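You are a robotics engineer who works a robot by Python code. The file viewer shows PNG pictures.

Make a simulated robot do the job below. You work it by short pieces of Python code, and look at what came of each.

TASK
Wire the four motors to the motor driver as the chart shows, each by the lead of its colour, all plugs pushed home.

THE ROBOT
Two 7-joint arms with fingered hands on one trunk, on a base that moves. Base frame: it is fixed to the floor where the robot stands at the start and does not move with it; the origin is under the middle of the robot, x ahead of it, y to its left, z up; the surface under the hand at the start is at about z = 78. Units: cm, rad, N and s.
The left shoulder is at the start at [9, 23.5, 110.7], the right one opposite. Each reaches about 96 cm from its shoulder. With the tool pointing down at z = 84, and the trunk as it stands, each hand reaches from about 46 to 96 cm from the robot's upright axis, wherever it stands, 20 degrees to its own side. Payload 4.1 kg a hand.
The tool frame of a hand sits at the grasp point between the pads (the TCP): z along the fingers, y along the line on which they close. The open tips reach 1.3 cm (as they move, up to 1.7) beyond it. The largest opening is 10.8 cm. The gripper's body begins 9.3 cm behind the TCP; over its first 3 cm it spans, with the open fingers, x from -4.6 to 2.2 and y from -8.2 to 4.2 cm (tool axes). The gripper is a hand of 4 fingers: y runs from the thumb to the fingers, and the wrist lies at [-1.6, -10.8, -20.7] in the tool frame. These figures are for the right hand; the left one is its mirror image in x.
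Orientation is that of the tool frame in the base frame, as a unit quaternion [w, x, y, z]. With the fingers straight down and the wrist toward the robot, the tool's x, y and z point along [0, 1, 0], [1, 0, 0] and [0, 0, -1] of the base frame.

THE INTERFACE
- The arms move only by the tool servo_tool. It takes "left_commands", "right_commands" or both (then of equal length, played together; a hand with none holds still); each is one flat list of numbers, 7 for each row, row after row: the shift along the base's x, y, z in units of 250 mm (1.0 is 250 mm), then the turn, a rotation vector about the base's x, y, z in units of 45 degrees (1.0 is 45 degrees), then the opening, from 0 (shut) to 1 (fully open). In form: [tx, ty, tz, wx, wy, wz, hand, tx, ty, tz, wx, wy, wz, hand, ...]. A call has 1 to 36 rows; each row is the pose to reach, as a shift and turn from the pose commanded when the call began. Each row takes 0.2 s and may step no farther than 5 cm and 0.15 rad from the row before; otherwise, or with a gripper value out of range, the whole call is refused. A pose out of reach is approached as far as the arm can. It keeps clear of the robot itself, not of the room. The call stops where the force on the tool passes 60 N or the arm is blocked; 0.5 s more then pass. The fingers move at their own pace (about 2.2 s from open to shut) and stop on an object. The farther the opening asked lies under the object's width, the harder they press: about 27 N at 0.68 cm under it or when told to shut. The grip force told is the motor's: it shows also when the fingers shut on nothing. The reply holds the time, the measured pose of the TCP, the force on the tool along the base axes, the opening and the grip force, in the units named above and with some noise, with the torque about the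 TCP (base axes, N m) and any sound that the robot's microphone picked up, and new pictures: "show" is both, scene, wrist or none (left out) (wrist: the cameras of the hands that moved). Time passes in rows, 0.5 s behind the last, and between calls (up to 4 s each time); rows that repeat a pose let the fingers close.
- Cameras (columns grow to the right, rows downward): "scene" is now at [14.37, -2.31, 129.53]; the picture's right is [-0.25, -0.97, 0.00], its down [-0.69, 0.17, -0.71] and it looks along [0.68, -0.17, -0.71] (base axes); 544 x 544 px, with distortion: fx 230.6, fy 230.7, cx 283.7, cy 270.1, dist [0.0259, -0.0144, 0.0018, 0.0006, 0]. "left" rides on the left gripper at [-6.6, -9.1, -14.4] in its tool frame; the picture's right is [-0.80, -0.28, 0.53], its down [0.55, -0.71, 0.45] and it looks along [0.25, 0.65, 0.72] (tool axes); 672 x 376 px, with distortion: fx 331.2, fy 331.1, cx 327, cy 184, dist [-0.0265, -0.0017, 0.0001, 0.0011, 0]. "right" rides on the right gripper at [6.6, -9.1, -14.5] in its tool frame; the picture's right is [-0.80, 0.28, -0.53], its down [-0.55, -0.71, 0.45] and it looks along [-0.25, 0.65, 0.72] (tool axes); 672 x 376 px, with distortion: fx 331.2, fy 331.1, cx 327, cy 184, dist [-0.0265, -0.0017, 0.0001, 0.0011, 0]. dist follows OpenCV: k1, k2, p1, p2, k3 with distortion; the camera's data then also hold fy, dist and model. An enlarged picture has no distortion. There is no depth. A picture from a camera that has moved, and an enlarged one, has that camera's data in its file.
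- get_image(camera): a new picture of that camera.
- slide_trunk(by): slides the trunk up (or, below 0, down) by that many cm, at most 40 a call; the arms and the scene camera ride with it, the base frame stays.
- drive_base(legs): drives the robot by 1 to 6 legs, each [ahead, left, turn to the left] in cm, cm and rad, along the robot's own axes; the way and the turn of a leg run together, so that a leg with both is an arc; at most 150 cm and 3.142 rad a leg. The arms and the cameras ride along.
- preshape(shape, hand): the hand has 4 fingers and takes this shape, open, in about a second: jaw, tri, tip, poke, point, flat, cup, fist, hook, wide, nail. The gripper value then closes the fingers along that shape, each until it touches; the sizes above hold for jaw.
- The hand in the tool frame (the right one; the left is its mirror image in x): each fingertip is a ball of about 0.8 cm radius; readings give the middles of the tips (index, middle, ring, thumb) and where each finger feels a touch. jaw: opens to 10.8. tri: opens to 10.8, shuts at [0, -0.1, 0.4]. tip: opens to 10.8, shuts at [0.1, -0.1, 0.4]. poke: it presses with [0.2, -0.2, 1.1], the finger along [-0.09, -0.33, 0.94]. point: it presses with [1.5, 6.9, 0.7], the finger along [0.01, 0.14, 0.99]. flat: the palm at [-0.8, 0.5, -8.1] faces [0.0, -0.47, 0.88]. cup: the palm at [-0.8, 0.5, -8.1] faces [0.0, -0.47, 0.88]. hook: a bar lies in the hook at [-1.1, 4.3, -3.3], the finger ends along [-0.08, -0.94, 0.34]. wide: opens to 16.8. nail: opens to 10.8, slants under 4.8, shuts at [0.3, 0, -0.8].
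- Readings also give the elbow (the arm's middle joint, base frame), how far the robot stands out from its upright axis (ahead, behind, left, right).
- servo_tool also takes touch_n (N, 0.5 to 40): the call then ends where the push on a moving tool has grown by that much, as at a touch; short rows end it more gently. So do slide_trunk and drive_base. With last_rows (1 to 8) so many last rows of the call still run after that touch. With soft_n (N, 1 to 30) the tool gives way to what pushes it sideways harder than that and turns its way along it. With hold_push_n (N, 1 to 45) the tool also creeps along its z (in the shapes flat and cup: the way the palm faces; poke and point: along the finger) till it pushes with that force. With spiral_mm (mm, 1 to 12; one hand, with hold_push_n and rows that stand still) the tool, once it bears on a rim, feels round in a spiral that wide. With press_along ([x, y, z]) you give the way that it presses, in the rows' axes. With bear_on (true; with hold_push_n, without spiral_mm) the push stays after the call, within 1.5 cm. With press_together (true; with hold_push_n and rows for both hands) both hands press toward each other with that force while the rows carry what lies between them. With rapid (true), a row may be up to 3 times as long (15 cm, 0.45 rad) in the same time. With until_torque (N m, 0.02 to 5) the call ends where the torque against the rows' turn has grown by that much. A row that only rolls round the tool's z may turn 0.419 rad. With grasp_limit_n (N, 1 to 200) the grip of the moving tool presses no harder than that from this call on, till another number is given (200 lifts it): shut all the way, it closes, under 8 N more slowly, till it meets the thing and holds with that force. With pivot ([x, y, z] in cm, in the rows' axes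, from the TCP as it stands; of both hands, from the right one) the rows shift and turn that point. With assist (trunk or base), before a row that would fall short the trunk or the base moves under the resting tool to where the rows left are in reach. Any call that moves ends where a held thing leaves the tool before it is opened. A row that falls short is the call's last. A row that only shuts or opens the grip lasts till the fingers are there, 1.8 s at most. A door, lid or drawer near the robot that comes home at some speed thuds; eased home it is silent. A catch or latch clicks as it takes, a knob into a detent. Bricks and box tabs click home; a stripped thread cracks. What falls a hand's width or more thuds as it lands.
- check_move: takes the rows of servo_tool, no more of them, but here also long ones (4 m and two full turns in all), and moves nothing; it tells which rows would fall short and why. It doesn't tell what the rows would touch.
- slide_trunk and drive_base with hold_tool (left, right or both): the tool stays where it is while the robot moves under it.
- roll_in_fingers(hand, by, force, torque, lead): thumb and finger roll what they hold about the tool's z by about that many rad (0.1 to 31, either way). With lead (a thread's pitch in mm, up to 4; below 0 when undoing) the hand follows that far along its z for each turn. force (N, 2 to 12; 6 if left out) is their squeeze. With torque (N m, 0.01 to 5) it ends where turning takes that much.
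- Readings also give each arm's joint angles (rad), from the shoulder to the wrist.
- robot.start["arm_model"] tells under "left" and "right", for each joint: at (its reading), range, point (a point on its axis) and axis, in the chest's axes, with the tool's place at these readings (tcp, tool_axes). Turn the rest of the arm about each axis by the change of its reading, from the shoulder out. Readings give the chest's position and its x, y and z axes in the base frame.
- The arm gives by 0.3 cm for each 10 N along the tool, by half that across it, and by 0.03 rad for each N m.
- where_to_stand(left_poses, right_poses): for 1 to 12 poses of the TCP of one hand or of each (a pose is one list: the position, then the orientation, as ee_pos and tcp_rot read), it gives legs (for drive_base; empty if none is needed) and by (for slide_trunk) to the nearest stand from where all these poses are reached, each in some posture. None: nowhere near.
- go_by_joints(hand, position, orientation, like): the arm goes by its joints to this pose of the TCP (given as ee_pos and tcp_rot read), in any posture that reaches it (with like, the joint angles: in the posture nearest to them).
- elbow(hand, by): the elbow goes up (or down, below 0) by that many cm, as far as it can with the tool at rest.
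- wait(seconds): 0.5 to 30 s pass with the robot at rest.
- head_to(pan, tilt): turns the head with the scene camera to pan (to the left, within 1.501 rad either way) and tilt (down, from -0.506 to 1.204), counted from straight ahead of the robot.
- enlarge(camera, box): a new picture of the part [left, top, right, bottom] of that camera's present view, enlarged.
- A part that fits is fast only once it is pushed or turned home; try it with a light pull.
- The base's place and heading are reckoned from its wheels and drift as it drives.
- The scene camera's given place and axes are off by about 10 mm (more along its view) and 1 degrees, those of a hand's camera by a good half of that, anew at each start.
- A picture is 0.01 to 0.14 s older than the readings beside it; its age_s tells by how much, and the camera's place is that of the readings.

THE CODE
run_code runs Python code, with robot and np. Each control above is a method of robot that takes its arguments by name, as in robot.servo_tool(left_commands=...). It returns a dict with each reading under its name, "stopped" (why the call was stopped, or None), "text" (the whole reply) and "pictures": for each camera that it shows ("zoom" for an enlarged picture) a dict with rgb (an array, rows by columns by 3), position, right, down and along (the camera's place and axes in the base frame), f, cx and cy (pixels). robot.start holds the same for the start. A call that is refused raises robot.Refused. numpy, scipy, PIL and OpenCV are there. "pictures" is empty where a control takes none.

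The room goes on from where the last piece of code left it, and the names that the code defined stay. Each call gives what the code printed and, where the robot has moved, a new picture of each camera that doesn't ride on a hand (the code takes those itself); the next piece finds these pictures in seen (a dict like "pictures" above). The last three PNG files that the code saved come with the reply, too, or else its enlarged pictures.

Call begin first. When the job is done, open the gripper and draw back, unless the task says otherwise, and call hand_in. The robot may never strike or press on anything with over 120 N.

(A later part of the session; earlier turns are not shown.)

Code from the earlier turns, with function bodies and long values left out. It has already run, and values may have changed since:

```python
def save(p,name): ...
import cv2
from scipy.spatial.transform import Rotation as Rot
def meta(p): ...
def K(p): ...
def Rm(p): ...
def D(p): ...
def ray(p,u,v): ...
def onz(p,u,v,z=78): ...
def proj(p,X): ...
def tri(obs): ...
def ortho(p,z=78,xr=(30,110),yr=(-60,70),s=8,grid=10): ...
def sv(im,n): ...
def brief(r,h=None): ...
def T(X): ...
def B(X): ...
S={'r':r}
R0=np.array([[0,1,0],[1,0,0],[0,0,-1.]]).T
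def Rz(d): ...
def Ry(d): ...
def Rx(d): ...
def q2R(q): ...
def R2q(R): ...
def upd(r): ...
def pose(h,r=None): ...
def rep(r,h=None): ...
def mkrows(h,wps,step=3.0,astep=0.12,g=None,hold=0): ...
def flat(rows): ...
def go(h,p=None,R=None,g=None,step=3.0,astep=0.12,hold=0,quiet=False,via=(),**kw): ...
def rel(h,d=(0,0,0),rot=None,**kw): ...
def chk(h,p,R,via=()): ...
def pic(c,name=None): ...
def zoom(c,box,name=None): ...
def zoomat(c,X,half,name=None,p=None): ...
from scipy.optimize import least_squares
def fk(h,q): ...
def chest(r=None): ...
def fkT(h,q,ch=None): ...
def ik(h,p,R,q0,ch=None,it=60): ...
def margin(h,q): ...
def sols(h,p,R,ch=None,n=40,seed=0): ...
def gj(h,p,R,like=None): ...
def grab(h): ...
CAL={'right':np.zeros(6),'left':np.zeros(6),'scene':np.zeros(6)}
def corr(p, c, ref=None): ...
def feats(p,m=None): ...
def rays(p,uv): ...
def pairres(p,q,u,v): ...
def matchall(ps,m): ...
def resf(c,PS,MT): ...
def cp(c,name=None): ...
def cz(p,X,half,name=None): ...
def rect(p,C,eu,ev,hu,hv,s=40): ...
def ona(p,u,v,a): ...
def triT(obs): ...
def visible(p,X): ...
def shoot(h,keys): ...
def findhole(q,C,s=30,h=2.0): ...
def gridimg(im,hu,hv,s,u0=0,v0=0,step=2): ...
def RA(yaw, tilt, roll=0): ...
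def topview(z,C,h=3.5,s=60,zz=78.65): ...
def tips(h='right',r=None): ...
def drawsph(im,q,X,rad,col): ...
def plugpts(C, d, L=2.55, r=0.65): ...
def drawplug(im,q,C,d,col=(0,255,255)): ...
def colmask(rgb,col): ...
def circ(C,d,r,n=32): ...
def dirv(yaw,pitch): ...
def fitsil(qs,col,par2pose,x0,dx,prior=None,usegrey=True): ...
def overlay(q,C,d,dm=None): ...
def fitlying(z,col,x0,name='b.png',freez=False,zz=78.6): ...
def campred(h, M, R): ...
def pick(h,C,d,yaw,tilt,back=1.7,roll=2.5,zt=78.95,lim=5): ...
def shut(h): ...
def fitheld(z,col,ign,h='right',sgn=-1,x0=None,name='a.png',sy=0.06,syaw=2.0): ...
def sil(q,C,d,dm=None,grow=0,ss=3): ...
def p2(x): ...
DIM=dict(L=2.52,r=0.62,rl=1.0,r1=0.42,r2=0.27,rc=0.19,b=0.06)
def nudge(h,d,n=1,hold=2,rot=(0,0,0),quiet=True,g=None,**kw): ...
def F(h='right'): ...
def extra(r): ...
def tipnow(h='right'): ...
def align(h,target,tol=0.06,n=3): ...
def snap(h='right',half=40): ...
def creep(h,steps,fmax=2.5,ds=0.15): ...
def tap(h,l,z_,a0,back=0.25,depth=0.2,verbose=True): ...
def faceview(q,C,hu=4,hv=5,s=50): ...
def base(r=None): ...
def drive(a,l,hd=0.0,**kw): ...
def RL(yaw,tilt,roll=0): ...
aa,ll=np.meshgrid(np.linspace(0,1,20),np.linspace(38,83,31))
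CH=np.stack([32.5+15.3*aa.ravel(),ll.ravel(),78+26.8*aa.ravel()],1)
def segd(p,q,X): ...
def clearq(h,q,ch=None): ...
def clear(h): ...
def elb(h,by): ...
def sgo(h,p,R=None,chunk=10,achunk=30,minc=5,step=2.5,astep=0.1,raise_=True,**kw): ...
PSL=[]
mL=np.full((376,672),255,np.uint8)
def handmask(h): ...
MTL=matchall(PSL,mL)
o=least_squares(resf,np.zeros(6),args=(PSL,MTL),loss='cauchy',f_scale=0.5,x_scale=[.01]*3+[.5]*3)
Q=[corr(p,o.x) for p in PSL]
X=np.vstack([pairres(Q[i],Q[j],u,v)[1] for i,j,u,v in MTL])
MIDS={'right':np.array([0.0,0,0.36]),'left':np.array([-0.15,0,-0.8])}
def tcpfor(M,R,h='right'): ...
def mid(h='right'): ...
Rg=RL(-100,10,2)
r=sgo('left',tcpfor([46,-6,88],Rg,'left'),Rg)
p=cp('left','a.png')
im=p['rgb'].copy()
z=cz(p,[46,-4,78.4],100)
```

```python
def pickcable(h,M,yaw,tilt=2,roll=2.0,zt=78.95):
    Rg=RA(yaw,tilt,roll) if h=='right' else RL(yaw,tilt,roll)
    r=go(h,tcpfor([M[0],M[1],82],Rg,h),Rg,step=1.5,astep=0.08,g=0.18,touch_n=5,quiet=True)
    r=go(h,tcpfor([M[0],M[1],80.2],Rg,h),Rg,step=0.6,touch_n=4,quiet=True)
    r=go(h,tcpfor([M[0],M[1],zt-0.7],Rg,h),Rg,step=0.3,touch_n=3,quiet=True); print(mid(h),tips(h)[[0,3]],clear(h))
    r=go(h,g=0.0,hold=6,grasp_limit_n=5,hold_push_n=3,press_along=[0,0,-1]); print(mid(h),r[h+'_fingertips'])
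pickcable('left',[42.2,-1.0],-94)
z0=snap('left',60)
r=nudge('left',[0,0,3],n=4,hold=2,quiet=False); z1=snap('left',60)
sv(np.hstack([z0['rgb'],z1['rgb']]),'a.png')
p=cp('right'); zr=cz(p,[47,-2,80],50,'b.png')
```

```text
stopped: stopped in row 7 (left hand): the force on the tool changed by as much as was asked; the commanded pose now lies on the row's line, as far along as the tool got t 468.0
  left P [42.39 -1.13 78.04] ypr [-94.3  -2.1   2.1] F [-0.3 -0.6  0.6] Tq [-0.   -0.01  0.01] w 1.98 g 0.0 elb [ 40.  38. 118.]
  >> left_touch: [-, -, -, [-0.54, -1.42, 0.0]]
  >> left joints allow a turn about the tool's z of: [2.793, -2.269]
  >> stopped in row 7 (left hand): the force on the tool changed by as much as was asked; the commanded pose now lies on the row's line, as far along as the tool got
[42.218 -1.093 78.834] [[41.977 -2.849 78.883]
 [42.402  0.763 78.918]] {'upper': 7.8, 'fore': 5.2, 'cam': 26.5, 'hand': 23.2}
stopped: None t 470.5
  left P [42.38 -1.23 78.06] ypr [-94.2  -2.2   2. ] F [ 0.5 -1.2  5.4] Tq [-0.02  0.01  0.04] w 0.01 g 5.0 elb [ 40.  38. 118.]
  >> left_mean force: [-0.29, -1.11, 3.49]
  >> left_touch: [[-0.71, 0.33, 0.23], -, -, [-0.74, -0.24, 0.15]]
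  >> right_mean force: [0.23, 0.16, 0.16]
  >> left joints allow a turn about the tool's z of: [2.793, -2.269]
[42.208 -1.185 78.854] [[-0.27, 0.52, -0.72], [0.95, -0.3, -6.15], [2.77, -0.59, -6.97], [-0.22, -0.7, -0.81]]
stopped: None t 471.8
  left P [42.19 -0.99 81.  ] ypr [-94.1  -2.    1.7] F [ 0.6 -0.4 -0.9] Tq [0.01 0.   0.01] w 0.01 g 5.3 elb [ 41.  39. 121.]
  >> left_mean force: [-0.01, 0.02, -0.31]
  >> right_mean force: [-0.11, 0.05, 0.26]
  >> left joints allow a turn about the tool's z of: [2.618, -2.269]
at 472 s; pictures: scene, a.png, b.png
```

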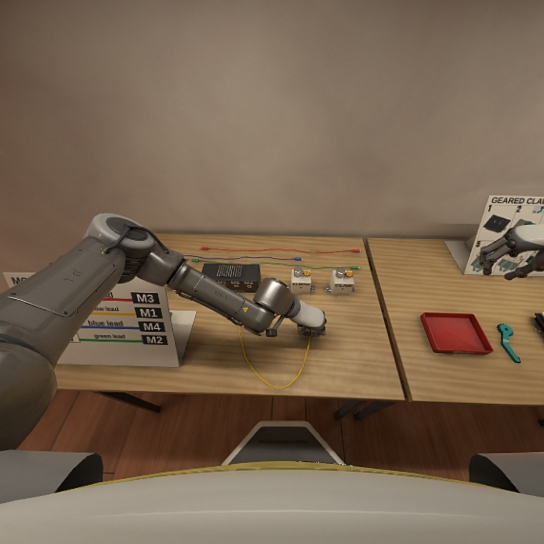

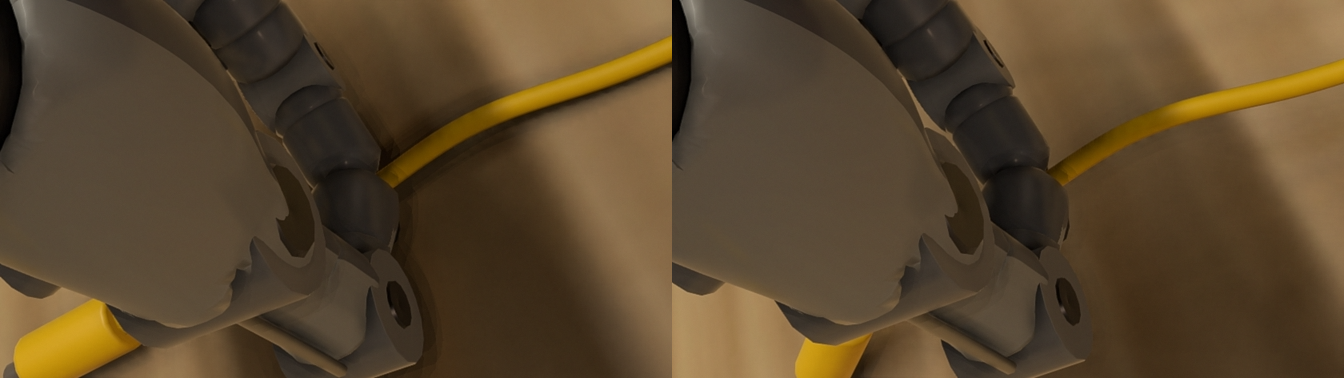

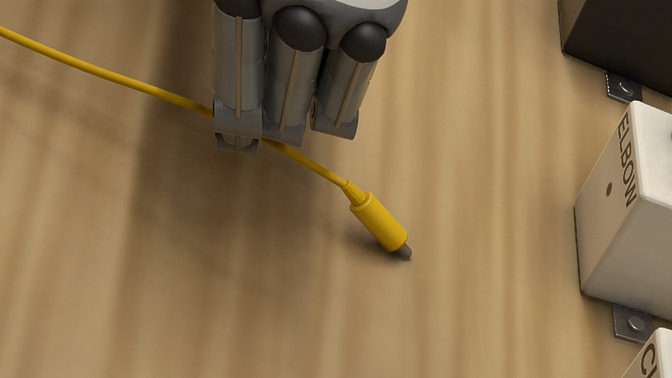

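```python
elb('left',8)
r=nudge('left',[-2.5,0.2,-0.6],n=3,hold=1)
print(S['r']['right_joint angles'])
Rg=RA(80,-10,0)
r=sgo('right',tcpfor([52,-16,92],Rg),Rg)
upd(robot.wait(seconds=0.5))
p=cp('right','a.png'); z1=cz(p,[46.5,-2,79.3],30,'b.png')
ps=cp('scene'); zs=cz(ps,[46.5,-2,79.3],30,'c.png')
```

```text
elbow [ 43.  37. 123.] [ 1.28  0.42 -2.13  1.67  0.06 -0.13  1.11] {'upper': 11.6, 'fore': 8.4, 'cam': 26.9, 'hand': 23.3} ['left hand out of reach, approached as far as the arm can: row 1']
[1.545, 1.838, -2.159, 1.679, -0.438, 0.791, 1.503]
right [ 51.97 -16.13  92.23] [80.   0.1 10.1] elb [ 35. -43. 135.] q [ 1.35  1.12 -2.11  1.61 -0.3   0.55  1.5 ] {'upper': 69.7, 'fore': 58.9, 'cam': 60.9, 'hand': 50.6} []
at 482 s; pictures: scene, a.png, b.png, c.png
```

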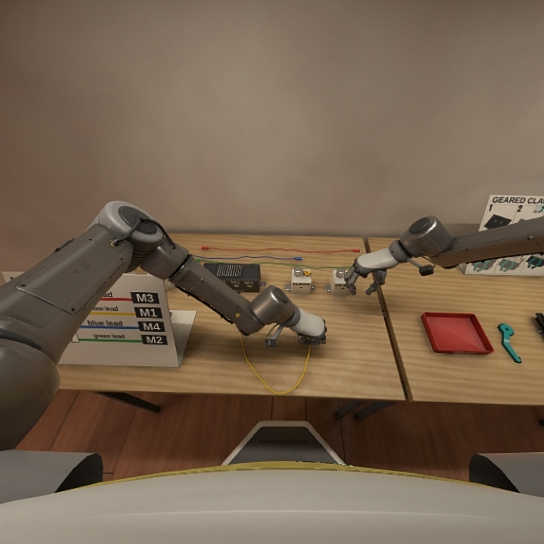

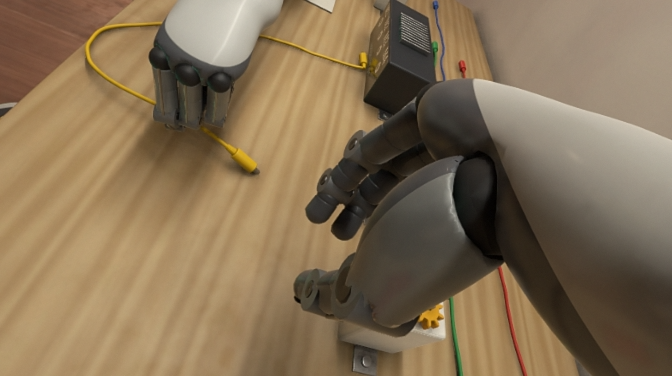

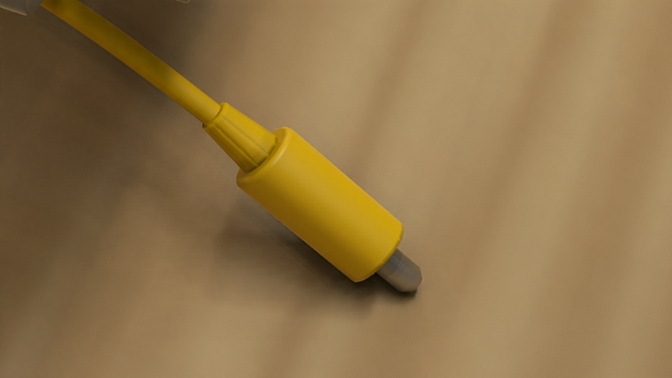

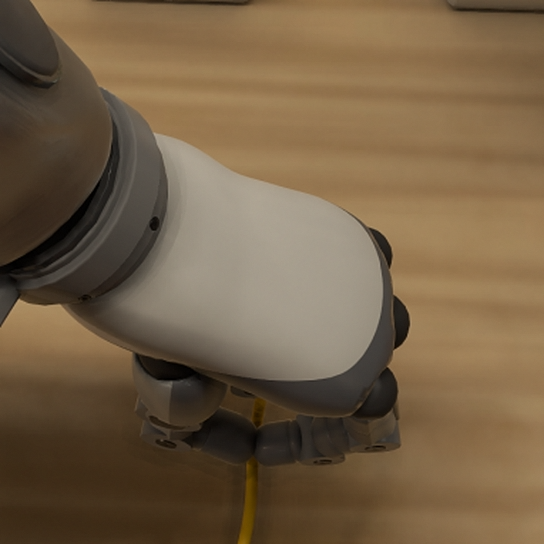

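```python
r=sgo('right',tcpfor([55,3,95],Rg),Rg)
upd(robot.wait(seconds=0.5))
p=cp('right','a.png'); z2=cz(p,[46.5,-2,79.3],30)
_cm=colmask
def colmask(rgb,col):
    m,g=_cm(rgb,col)
    if col=='yellow':
        a=cv2.GaussianBlur(rgb,(0,0),0.8).astype(np.float32)
        if m.sum()>50:
            thr=0.4*np.percentile(a[...,0][m>0],70); m=(m>0)&(a[...,0]>thr); m=m.astype(np.uint8)
    return m,g
def fitfree(zs_,col,x0,name='b.png'):
    def p2(x): return np.array(x[:3]),dirv(x[3],x[4]),DIM
    x,e=fitsil(zs_,col,p2,x0,[.03,.03,.03,1,1],usegrey=False)
    C,d,_=p2(x); print('plug',x,'err',round(e,1))
    if name: sv(np.hstack([overlay(z,C,d) for z in zs_]),name)
    return C,d,x
def guess(zs_,col):
    ob=[]
    for z in zs_:
        m,_=colmask(z['rgb'],col); dt_=cv2.distanceTransform(m,cv2.DIST_L2,5); w=np.clip(dt_-0.75*dt_.max(),0,None)
        yy,xx=np.mgrid[:m.shape[0],:m.shape[1]]; ob.append((z,(w*xx).sum()/w.sum(),(w*yy).sum()/w.sum()))
    return triT(ob)[0] if len(ob)>1 else T(onz(*ob[0],78.65))
G=guess([z1,z2],'yellow'); print(G)
C,d,x=fitfree([z1,z2],'yellow',list(G+1.26*dirv(-10,-20))+[-10,-20])
```

```text
right [55.14  3.01 95.32] [80.  -0.4 10. ] elb [ 43. -31. 136.] q [ 1.52  0.77 -2.13  1.57 -0.24  0.38  1.77] {'upper': 65.7, 'fore': 41.4, 'cam': 42.4, 'hand': 32.3} []
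[46.202 -2.353 79.287]
plug [ 47.406  -2.454  78.715  -5.261 -25.967] err 16.7
at 485 s; pictures: scene, a.png, b.png
```

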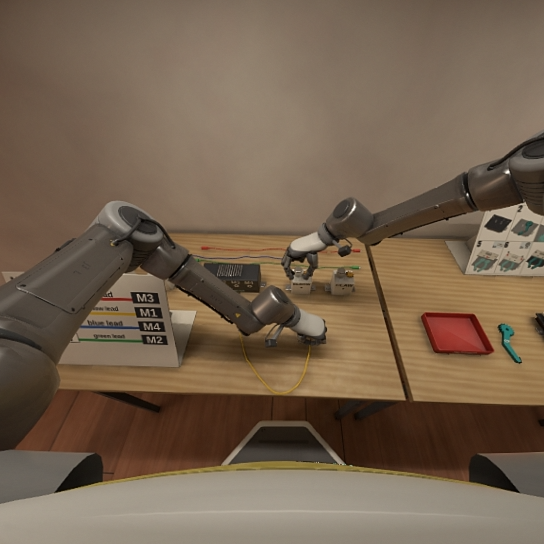

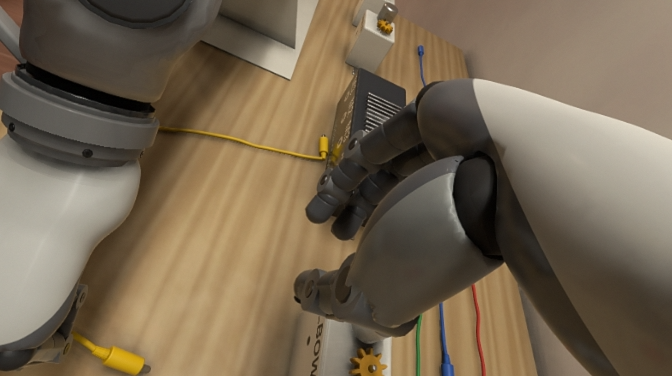

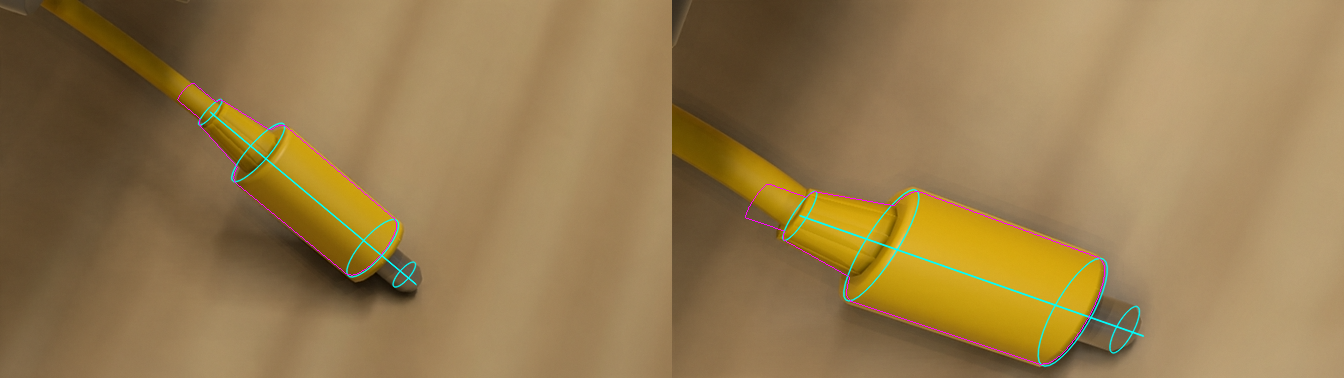

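```python
def takepose(C,x,s=1.7,rel=5,zoff=0.3):
    d=dirv(x[3],x[4]); Rg=RA(90+x[3],x[4]+rel,0); return C-s*d-Rg@np.array([0,0,zoff]),Rg
Pg,Rg=takepose(C,x)
r=sgo('right',Pg+np.array([4,-1,8]),Rg)
r=go('right',Pg-Rg[:,2]*3.0,Rg,step=1.0,touch_n=4,quiet=True)
upd(robot.wait(seconds=0.5))
p=cp('right','a.png'); z3=cz(p,C-1.5*d,50); im=overlay(z3,C,d)
for i in (0,1,3): drawsph(im,z3,tips()[i],0.8,(255,0,0))
sv(im,'b.png'); rep(S['r'])
```

```text
right [49.96 -3.21 87.82] [84.7  0.2 20.8] elb [ 42. -34. 130.] q [ 1.33  0.79 -2.12  1.46 -0.22  0.6   1.62] {'upper': 65.9, 'fore': 46.1, 'cam': 48.6, 'hand': 38.3} []
stopped: None t 490.7
  left P [39.85 -0.86 80.54] ypr [-93.9  -2.    1.6] F [-0.4 -0.1  0.3] Tq [-0.03  0.01  0.01] w 0.01 g 5.0 elb [ 42.  37. 122.]
  right P [46.98 -2.5  82.57] ypr [84.6  0.4 21. ] F [0.7 0.2 0.6] Tq [ 0.08  0.   -0.03] w 2.63 g 0.1 elb [ 41. -33. 126.]
  >> left_mean force: [0.18, -0.27, -0.07]
  >> right_mean force: [-0.06, -0.52, 0.28]
at 491 s; pictures: scene, a.png, b.png
```

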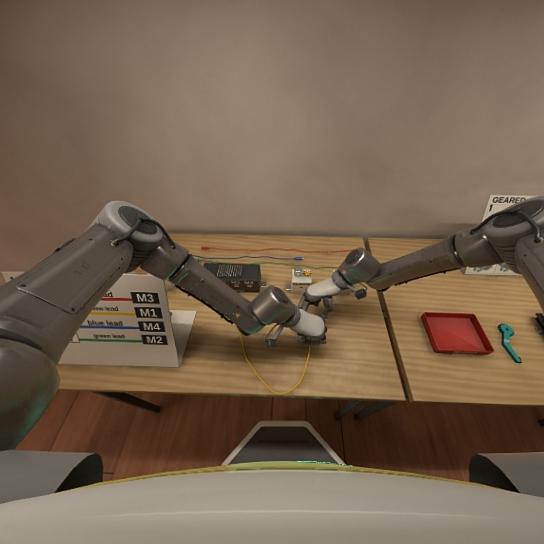

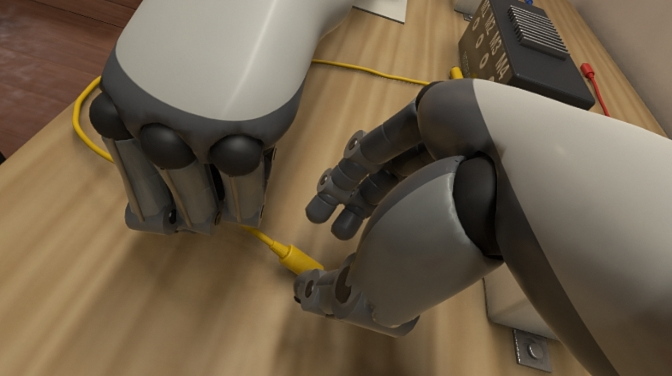

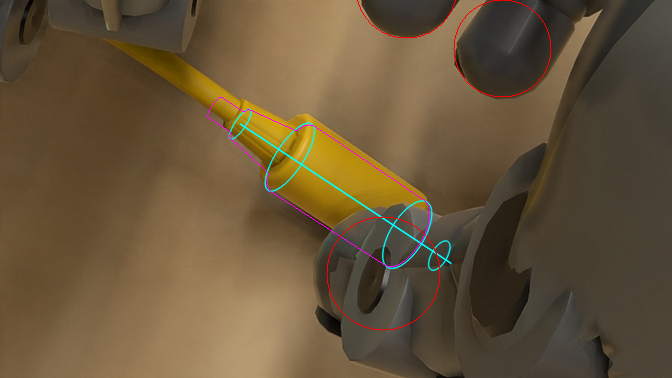

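```python
r=go('right',Pg+[-0.05,0.05,0.05],Rg,step=0.4,touch_n=3,hold=1)
z0=snap('right',60)
r=go('right',g=0.0,hold=5,grasp_limit_n=6); print(r['right_fingertips']); z1=snap('right',60)
r=go('right',hold=5,grasp_limit_n=15); print(r['right_fingertips']); z2=snap('right',60)
r=go('right',hold=5,grasp_limit_n=25); print(r['right_fingertips']); z3=snap('right',60)
sv(np.vstack([np.hstack([z0['rgb'],z1['rgb']]),np.hstack([z2['rgb'],z3['rgb']])]),'a.png')
```

```text
stopped: None t 492.7
  right P [46.12 -2.36 79.83] ypr [84.6 -0.  21.1] F [-0.2  0.8  0.3] Tq [-0.01 -0.03  0.  ] w 2.63 g 0.1 elb [ 41. -33. 123.]
  >> right joints allow a turn about the tool's z of: [1.396, -3.316]
stopped: None t 495.1
  right P [46.13 -2.36 79.84] ypr [84.6 -0.  21.1] F [ 0.5  0.2 -0.4] Tq [0.   0.02 0.01] w 0.82 g 3.9 elb [ 41. -33. 123.]
  >> left_mean force: [-0.14, 0.0, -0.09]
  >> right_mean force: [0.28, 0.01, 0.26]
  >> right_touch: [[0.79, 0.73, 0.39], [-0.85, 0.58, 0.49], -, [0.08, -0.62, 0.43]]
  >> right joints allow a turn about the tool's z of: [1.396, -3.316]
[[1.02, 1.31, 0.44], [-0.94, 1.14, 0.43], [-2.68, -0.56, -7.02], [-0.02, -1.3, 0.29]]
stopped: None t 496.8
  right P [46.13 -2.36 79.84] ypr [84.6 -0.  21.1] F [0.6 1.1 0.4] Tq [ 0.01  0.   -0.01] w 0.59 g 10.4 elb [ 41. -33. 123.]
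  >> left_mean force: [-0.36, 0.22, -0.02]
  >> right_mean force: [0.29, 0.05, -0.09]
  >> right_touch: [[0.78, 0.71, 0.46], [-0.97, 0.55, 0.37], -, [-0.07, -0.61, 0.47]]
  >> right joints allow a turn about the tool's z of: [1.396, -3.316]
[[0.89, 1.11, 0.4], [-0.89, 1.07, 0.41], [-2.74, -0.36, -7.11], [0.03, -1.33, 0.38]]
stopped: None t 498.5
  right P [46.12 -2.36 79.84] ypr [84.6 -0.  21.1] F [-0.1 -0.  -0.4] Tq [ 0.03 -0.03  0.02] w 0.64 g 17.3 elb [ 41. -33. 123.]
  >> left_mean force: [0.01, -0.18, 0.06]
  >> right_mean force: [-0.23, 0.12, -0.1]
  >> right_touch: [[0.69, 0.8, 0.39], [-0.86, 0.56, 0.35], -, [0.01, -0.62, 0.39]]
  >> right joints allow a turn about the tool's z of: [1.396, -3.316]
[[1.01, 1.2, 0.47], [-1.1, 1.14, 0.36], [-2.74, -0.36, -7.11], [0.1, -1.09, 0.31]]
at 499 s; pictures: scene, a.png
```

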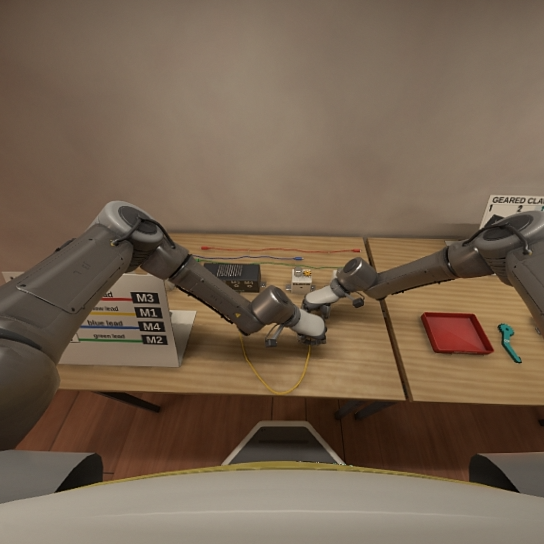

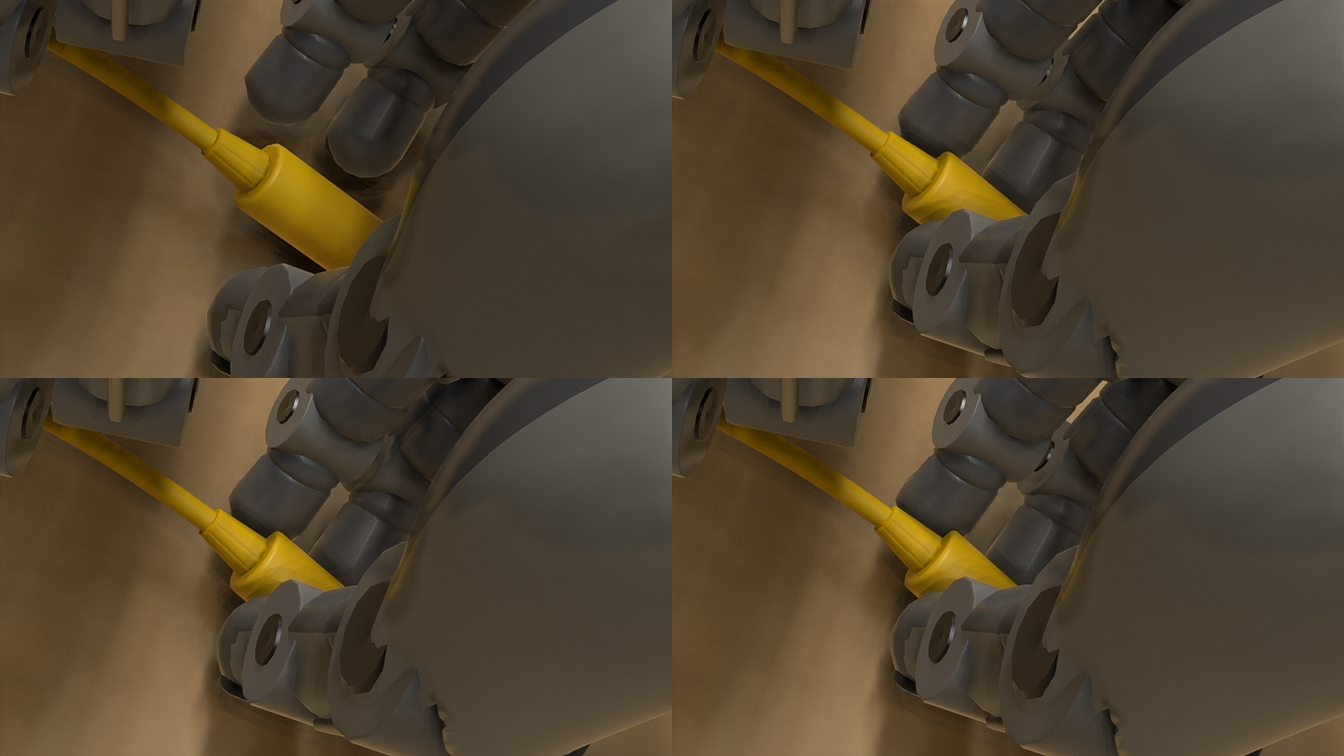

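```python
Pq,Rq=pose('right'); Ct0,dt0=Rq.T@(C-Pq),Rq.T@d; print(Ct0,dt0)
r=go('left',g=0.22,hold=3,quiet=True)
r=rel('left',[-1.5,0,5],step=1.5,quiet=True)
r=sgo('left',[42,12,94],RL(-80,0))
Rg=RA(90,5,0)
r=go('right',[47,-2,84],Rg,step=1,astep=0.07,via=[(Pq+[0,0,2],None)],hold=1)
upd(robot.wait(seconds=0.5))
p=cp('left','a.png'); zl1=cz(p,mid()+[1,0,0],35,'b.png'); z=snap(); sv(z['rgb'],'c.png')
```

```text
[-1.603  0.028  0.586] [-0.996  0.002  0.084]
left [41.96 12.14 93.93] [-79.9   0.    0.1] elb [ 40.  50. 136.] q [ 1.48  0.87 -2.19  2.17  0.12 -0.28  1.18] {'upper': 24.3, 'fore': 10.8, 'cam': 21.0, 'hand': 14.5} []
stopped: None t 508.1
  right P [46.88 -1.9  83.88] ypr [90.6 -0.4 -4.7] F [-0.9 -0.1 -0.2] Tq [-0.02 -0.02  0.  ] w 0.61 g 17.6 elb [ 40. -37. 128.]
  >> right_touch: [[0.67, 0.82, 0.32], [-0.78, 0.56, 0.42], -, [0.05, -0.63, 0.37]]
  >> right joints allow a turn about the tool's z of: [2.269, -2.443]
at 509 s; pictures: scene, a.png, b.png, c.png
```

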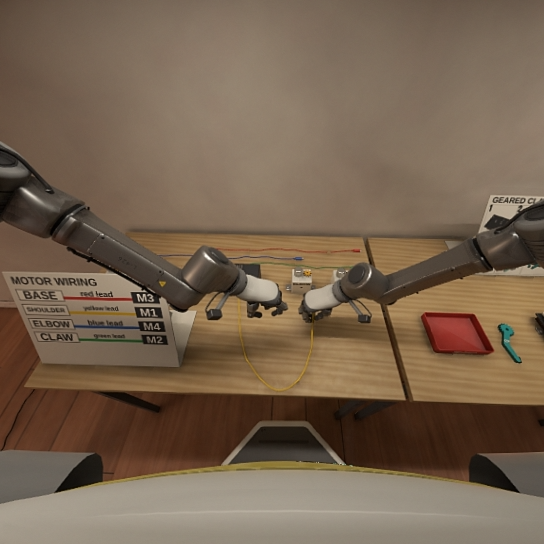

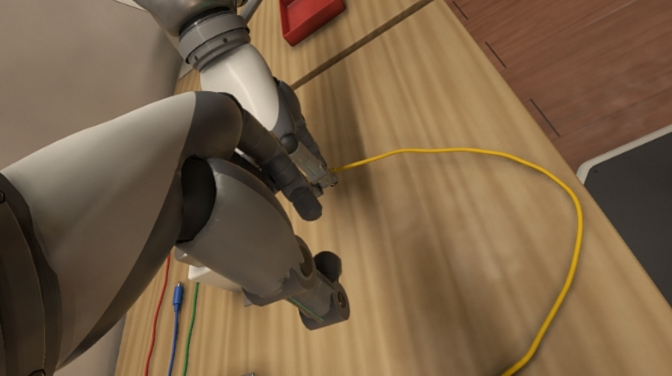

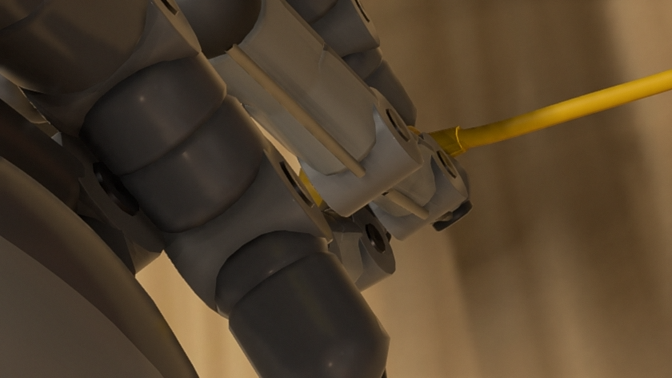

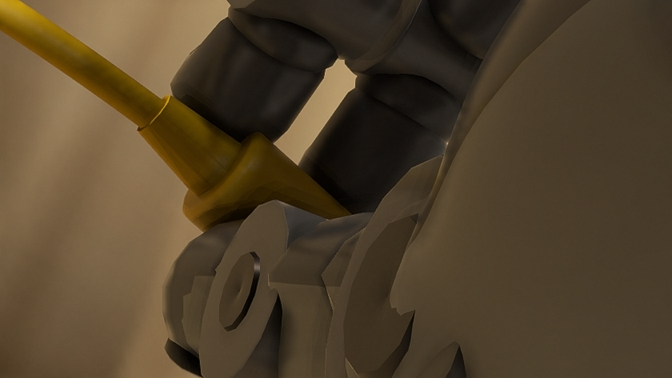

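```python
r=sgo('left',[64,10,100],RL(-100,0))
Rg=RA(115,30,15)
r=sgo('right',[48,-2,92],Rg)
upd(robot.wait(seconds=0.5))
P,R=pose('right')
p=cp('left','a.png'); zl1=cz(p,P+R@Ct0,30,'b.png'); zr1=snap(); sv(zr1['rgb'],'c.png'); Pm,Rm_=pose('right')
```

```text
left [64.09  9.88 99.81] [-100.2    0.1   -0. ] elb [ 44.  37. 140.] q [ 1.7   0.55 -2.31  1.24  0.11  0.73  1.24] {'upper': 27.5, 'fore': 20.5, 'cam': 21.0, 'hand': 26.1} []
right [48.13 -2.27 92.02] [122.9 -12.8 -31.4] elb [ 31. -45. 122.] q [ 0.85  1.04 -1.51  1.76 -0.59  0.49  0.74] {'upper': 69.3, 'fore': 50.1, 'cam': 55.5, 'hand': 38.7} []
at 516 s; pictures: scene, a.png, b.png, c.png
```

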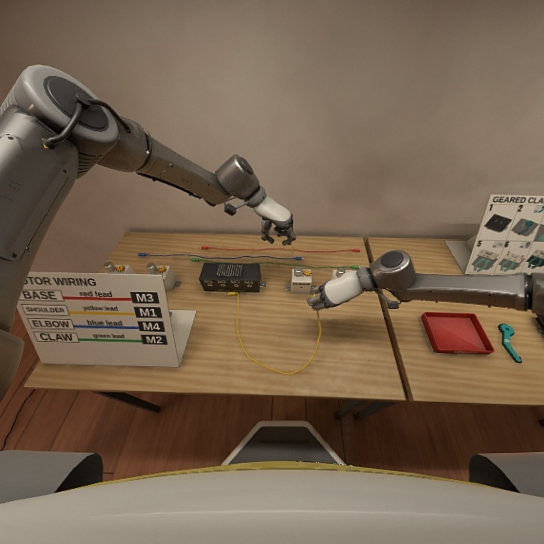

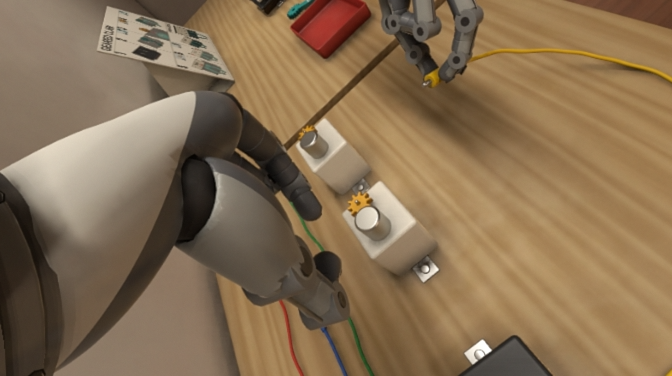

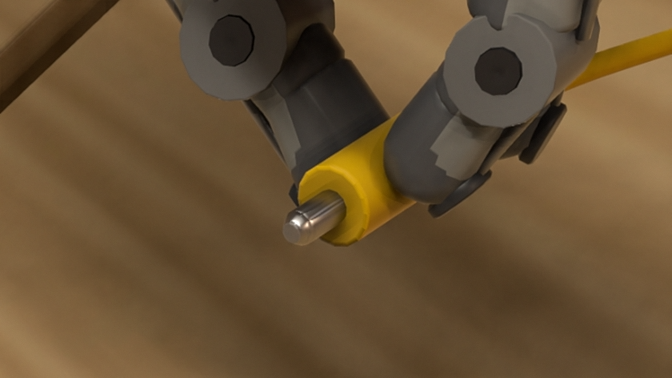

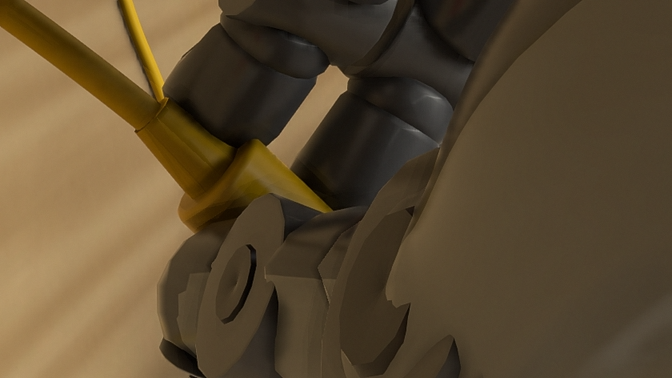

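```python
sv(cv2.resize(zl1['rgb'][100:280,250:450],None,fx=4.5,fy=4.5,interpolation=cv2.INTER_CUBIC),'b.png')
def fitheld(z,col,ign,h='right',x0=None,name='a.png',sy=0.3,syaw=8.0,y0=0.0):
    P,R=pose(h)
    def p2(x):
        d=np.array([-np.cos(np.radians(x[4]))*np.cos(np.radians(x[3])),np.sin(np.radians(x[3])),np.sin(np.radians(x[4]))])
        return P+R@(np.array([0.0,x[1],x[2]])+d*x[0]),R@d,DIM
    m,_=colmask(z['rgb'],col); gr=np.zeros_like(m)
    for pl_ in ign: cv2.fillPoly(gr,[np.array(pl_,np.int32)],1)
    old=globals()['colmask']; globals()['colmask']=lambda rgb,c:(m,gr)
    try: x,e=fitsil([z],col,p2,x0 or [1.7,0,0.4,0,5],[.03,.02,.02,1,1],prior=lambda x:[(x[1]-y0)/sy,x[3]/syaw])
    finally: globals()['colmask']=old
    C,d,_=p2(x); im=overlay(z,C,d)
    cs,_=cv2.findContours(m,cv2.RETR_EXTERNAL,cv2.CHAIN_APPROX_NONE); cv2.drawContours(im,cs,-1,(0,255,0),1)
    for pl_ in ign: cv2.polylines(im,[np.array(pl_,np.int32)],True,(255,0,0),1)
    if name: sv(cv2.resize(im,None,fx=1.6,fy=1.6),name)
    print('fit',x,'err',round(e,1),'tip',C+d,'yaw',np.degrees(np.arctan2(d[1],d[0])).round(1),'pitch',np.degrees(np.arcsin(d[2])).round(1),'tool tip',R.T@(C+0.96*d-P))
    return R.T@(C-P),R.T@d
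ign=[[(185,238),(235,212),(258,188),(290,192),(325,203),(360,200),(440,140),(440,377),(150,377),(150,280)],[(110,0),(150,0),(175,95),(150,95)]]
Ct,dt=fitheld(zr1,'yellow',ign)
Ctb,dtb=fitheld(zr1,'yellow',ign,sy=0.02,name=None)
P,R=pose('right')
im=overlay(zl1,P+R@Ctb,R@dtb); sv(im,'c.png')
```

```text
fit [ 1.754  0.124  0.935 -5.085  8.665] err 12.4 tip [50.747 -0.77  92.211] yaw 22.2 pitch 20.7 tool tip [-2.672 -0.117  1.344]
fit [ 1.702  0.027  0.795 -3.877 10.357] err 12.4 tip [50.696 -0.852 92.231] yaw 23.9 pitch 19.4 tool tip [-2.613 -0.153  1.274]
at 516 s; pictures: b.png, a.png, c.png
```

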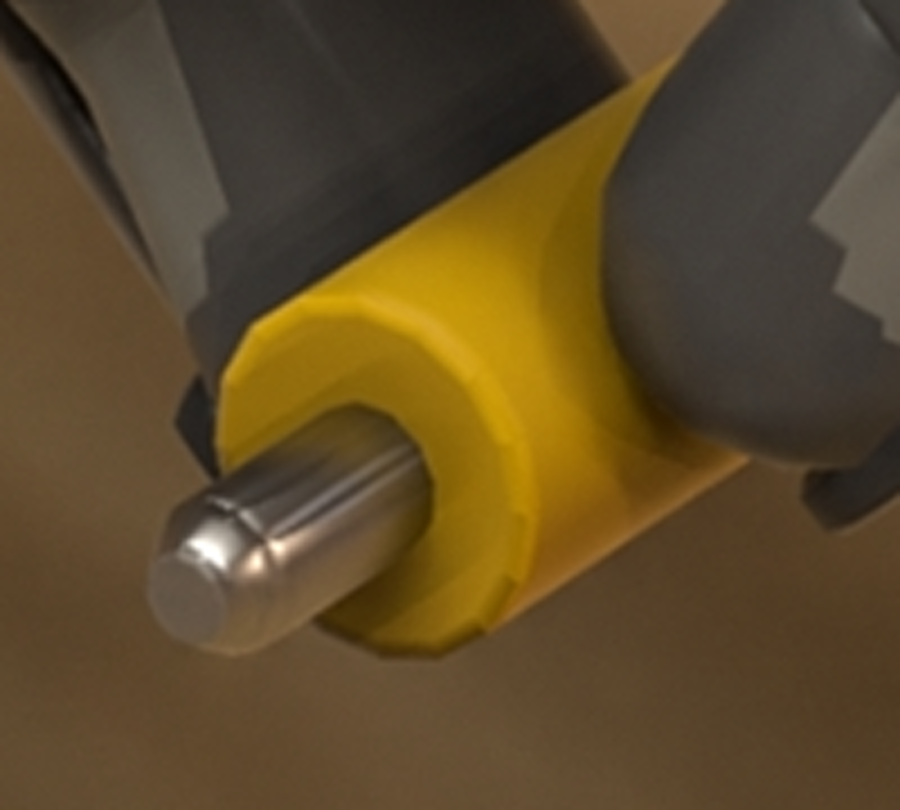

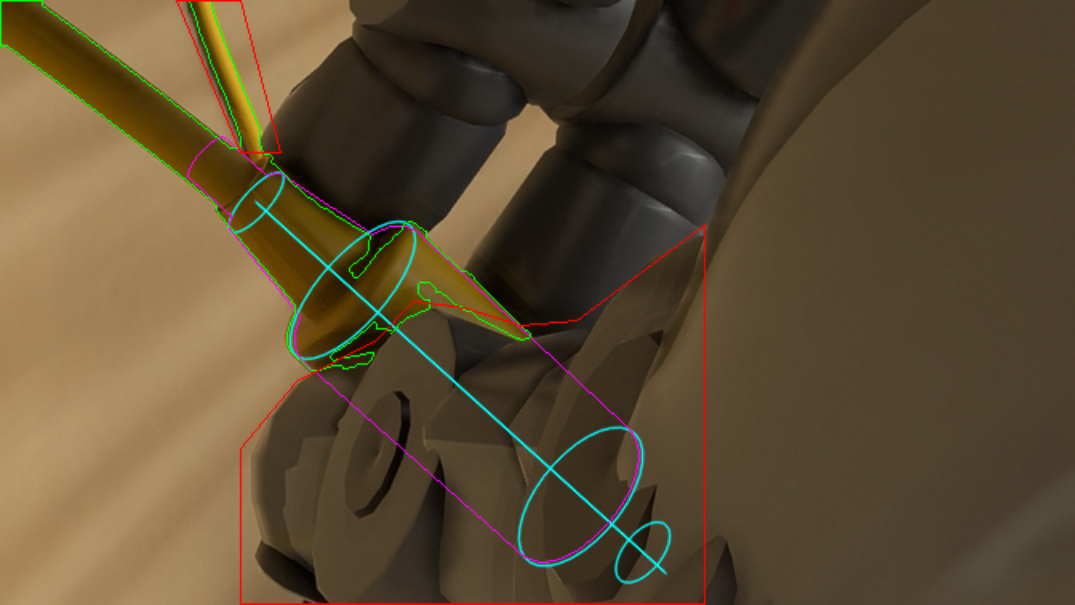

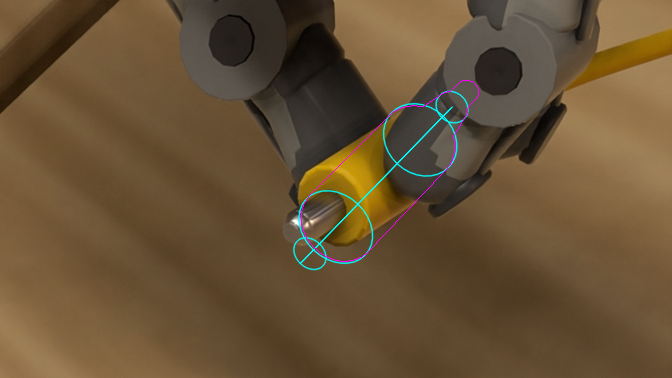

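```python
def plane(z,a,b):
    n=np.cross(T(ray(z,*a)[1]),T(ray(z,*b)[1])); return n/np.linalg.norm(n)
cv_=lambda u,v:(250+u/4.5-0.39,100+v/4.5-0.39)
N=[plane(zl1,cv_(290,305),cv_(670,62)),plane(zl1,cv_(490,632),cv_(748,458)),plane(zl1,cv_(372,477),cv_(187,598)),plane(zr1,(264,145),(331,211)),plane(zr1,(151,115),(222,184))]
N=np.array(N); u,s,vt=np.linalg.svd(N); dw=vt[-1]*np.sign(vt[-1][0]); print(s,N@dw)
P,R=pose('right'); dtool=R.T@dw; print('dir tool',dtool,np.degrees(np.arcsin(dtool[1:])))
# front centre & tip on the axis through the touch points
def near(o,d,p,e):
    M=np.eye(3)-np.outer(d,d); t=np.linalg.lstsq((M@e)[:,None],M@(o-p),rcond=None)[0][0]; X=p+t*e; return t,M@(X-o)
for nm,z_,uv in (('front',zl1,cv_(372,477)),('tip',zl1,cv_(187,598)),('rear',zr1,(222,184)),('relief end',zr1,(151,115))):
    o,dd=[T(v) for v in ray(z_,*uv)]; t,e=near(o,dd,P+R@np.array([0,0,0.39]),dw); print(nm,round(t,2),'miss (tool)',R.T@e,'angle',np.degrees(np.arccos(abs(dd@dw))).round(1))
print(cv2.fitEllipse(np.array([(220,385),(250,325),(310,295),(370,303),(480,370),(532,460),(537,540),(500,620),(420,660),(320,620),(218,470)],np.float32)))
```

```text
[1.854 1.25  0.004] [ 0.003 -0.004 -0.001 -0.     0.   ]
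dir tool [-0.979 -0.199  0.051] [-11.452   2.951]
front 1.47 miss (tool) [ 0.004 -0.111 -0.36 ] angle 47.8
tip 2.4 miss (tool) [ 0.004 -0.111 -0.359] angle 49.0
rear -0.81 miss (tool) [-0.048  0.199 -0.141] angle 75.1
relief end -1.96 miss (tool) [-0.048  0.199 -0.141] angle 78.7
((376.4210205078125, 475.123291015625), (291.70037841796875, 389.5274353027344), 145.7401580810547)
at 516 s; pictures: none, as the robot has not moved
```

```python
ims=[]
for z_ in (zl1,zr1):
    im=z_['rgb'].copy()
    for i in (0,1,3): drawsph(im,z_,tips()[i],0.78,(255,0,0))
    for t in S['r']['right_touch']:
        if t: drawsph(im,z_,P+R@np.array(t),0.05,(0,255,0))
    ims.append(im)
sv(np.hstack(ims),'a.png'); print(S['r']['right_fingertips'],S['r']['right_touch'])
```

```text
[[0.96, 1.1, 0.51], [-0.86, 0.98, 0.33], [-2.74, -0.36, -7.11], [0.1, -1.13, 0.3]] [[0.79, 0.71, 0.48], [-0.8, 0.48, 0.49], None, [-0.01, -0.57, 0.46]]
at 516 s; pictures: a.png
```

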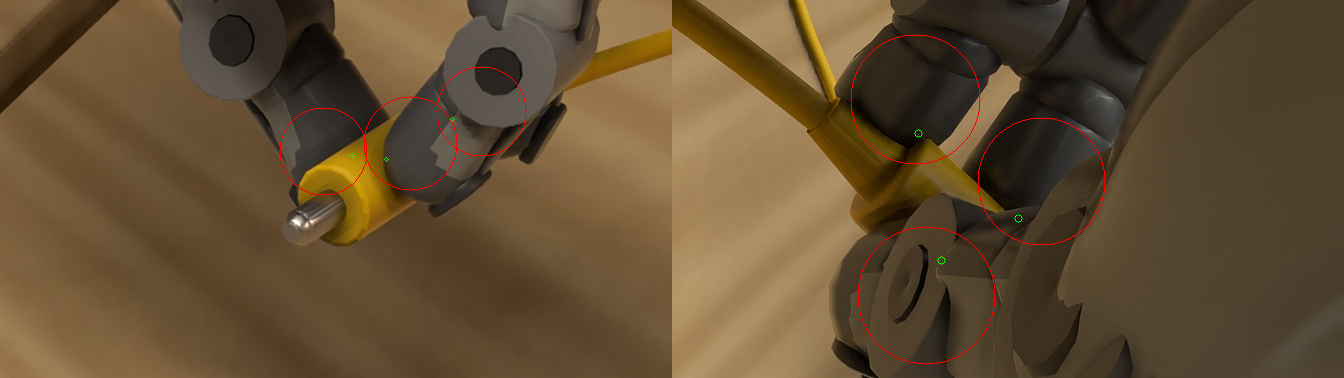

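```python
def axis_from_rear(z,uv,dtool,y0=-0.05,h='right'):
    P,R=pose(h); o,dd=[T(v) for v in ray(z,*uv)]; o=R.T@(o-P); dd=R.T@dd
    # rear centre on the ray, with the axis at y0 where x=0
    k=dtool[1]/dtool[0]; t=(y0-o[1]+k*o[0])/(dd[1]-k*dd[0]); X=o+t*dd; return X
Xr=axis_from_rear(zr1,(222,184),dtool); TIP=Xr+3.48*dtool; DT=dtool.copy(); print(Xr,TIP)
r=sgo('left',[52,42,126],RL(-40,0),chunk=20)
def Rins(DT,roll=0.0,yaw=0.0,pitch=0.0):
    # hand orientation that points the plug along +a
    R=RA(90,0,0); d=R@DT; t=dirv(yaw,pitch); ax=np.cross(d,t); R=Rot.from_rotvec(ax/np.linalg.norm(ax)*np.arccos(d@t)).as_matrix()@R
    return Rot.from_rotvec(t*np.radians(roll)).as_matrix()@R
Ri=Rins(DT)
def tipto(X,R=None,**kw):
    R=pose('right')[1] if R is None else R
    return sgo('right',np.array(X,float)-R@TIP,R,step=1.5,**kw)
r=tipto([52,12,88],Ri); r=tipto([54,28,88],Ri)
print(S['r']['right_touch'])
p=cp('right','a.png')
```

```text
[0.753 0.103 0.717] [-2.653 -0.588  0.896]
left [ 52.1   42.22 125.97] [-40.2  -0.2   0.2] elb [ 14.  64. 150.] q [ 2.12  1.7  -2.17  1.84 -0.92  0.78  2.63] {'upper': 46.0, 'fore': 34.6, 'cam': 35.7, 'hand': 25.2} []
right [49.28 12.16 88.67] [101.4   0.3  -2.7] elb [ 45. -23. 131.] q [ 1.46  0.53 -2.12  1.55 -0.44  0.23  1.61] {'upper': 58.9, 'fore': 29.1, 'cam': 34.7, 'hand': 21.6} []
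right [51.13 28.12 88.73] [101.5   0.4  -2.9] elb [ 45.  -9. 129.] q [ 1.52  0.14 -2.12  1.17 -0.27  0.32  1.7 ] {'upper': 45.0, 'fore': 14.1, 'cam': 18.9, 'hand': 7.6} []
[[0.99, 0.73, 0.58], [-0.74, 0.58, 0.61], None, [-0.04, -0.61, 0.63]]
at 531 s; pictures: scene, a.png
```

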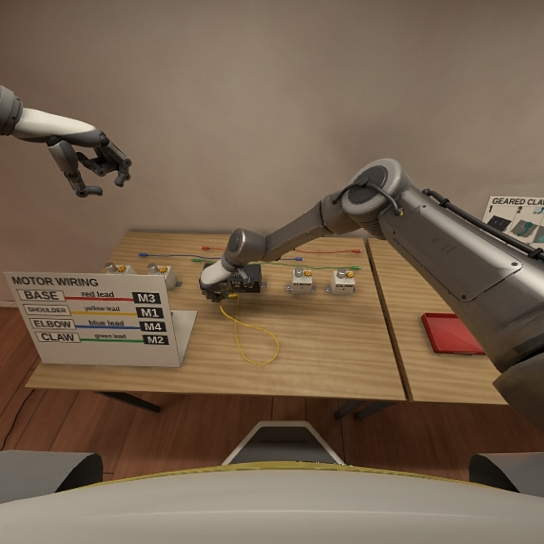

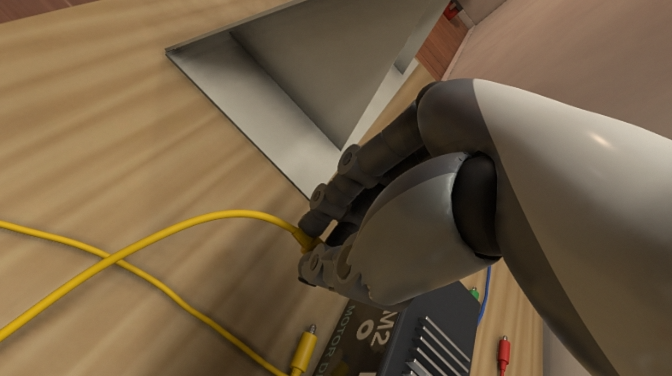

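```python
r=go('right',hold=1,grasp_limit_n=6)
z=snap(); 
Rg=RA(95,0,0)
r=go('right',[48,-1,81.5],Rg,step=2,via=[([49,20,84],None)]); z2=snap()
sv(np.hstack([z['rgb'],z2['rgb']]),'a.png')
```

```text
stopped: None t 534.5
  right P [51.14 28.1  88.7 ] ypr [101.5   0.3  -3. ] F [ 0.5  0.3 -0.6] Tq [ 0.01 -0.05  0.02] w 0.0 g 4.7 elb [ 45.  -9. 129.]
  >> left_mean force: [-0.13, -0.15, -0.12]
  >> right_mean force: [-0.04, -0.02, -0.06]
  >> right_touch: [[0.85, 0.53, 0.56], [-0.86, 0.39, 0.68], -, [-0.18, -0.65, 0.7]]
  >> right joints allow a turn about the tool's z of: [2.094, -0.873]
stopped: None t 538.3
  right P [47.85 -1.01 81.62] ypr [94.9  0.   0.1] F [-0.3  0.3 -0.3] Tq [ 0.   -0.01 -0.01] w 0.0 g 6.0 elb [ 41. -34. 125.]
  >> right_touch: [[0.74, 0.48, 0.6], [-0.75, 0.33, 0.67], -, [-0.07, -0.7, 0.65]]
  >> right joints allow a turn about the tool's z of: [2.967, -4.887]
at 538 s; pictures: scene, a.png
```

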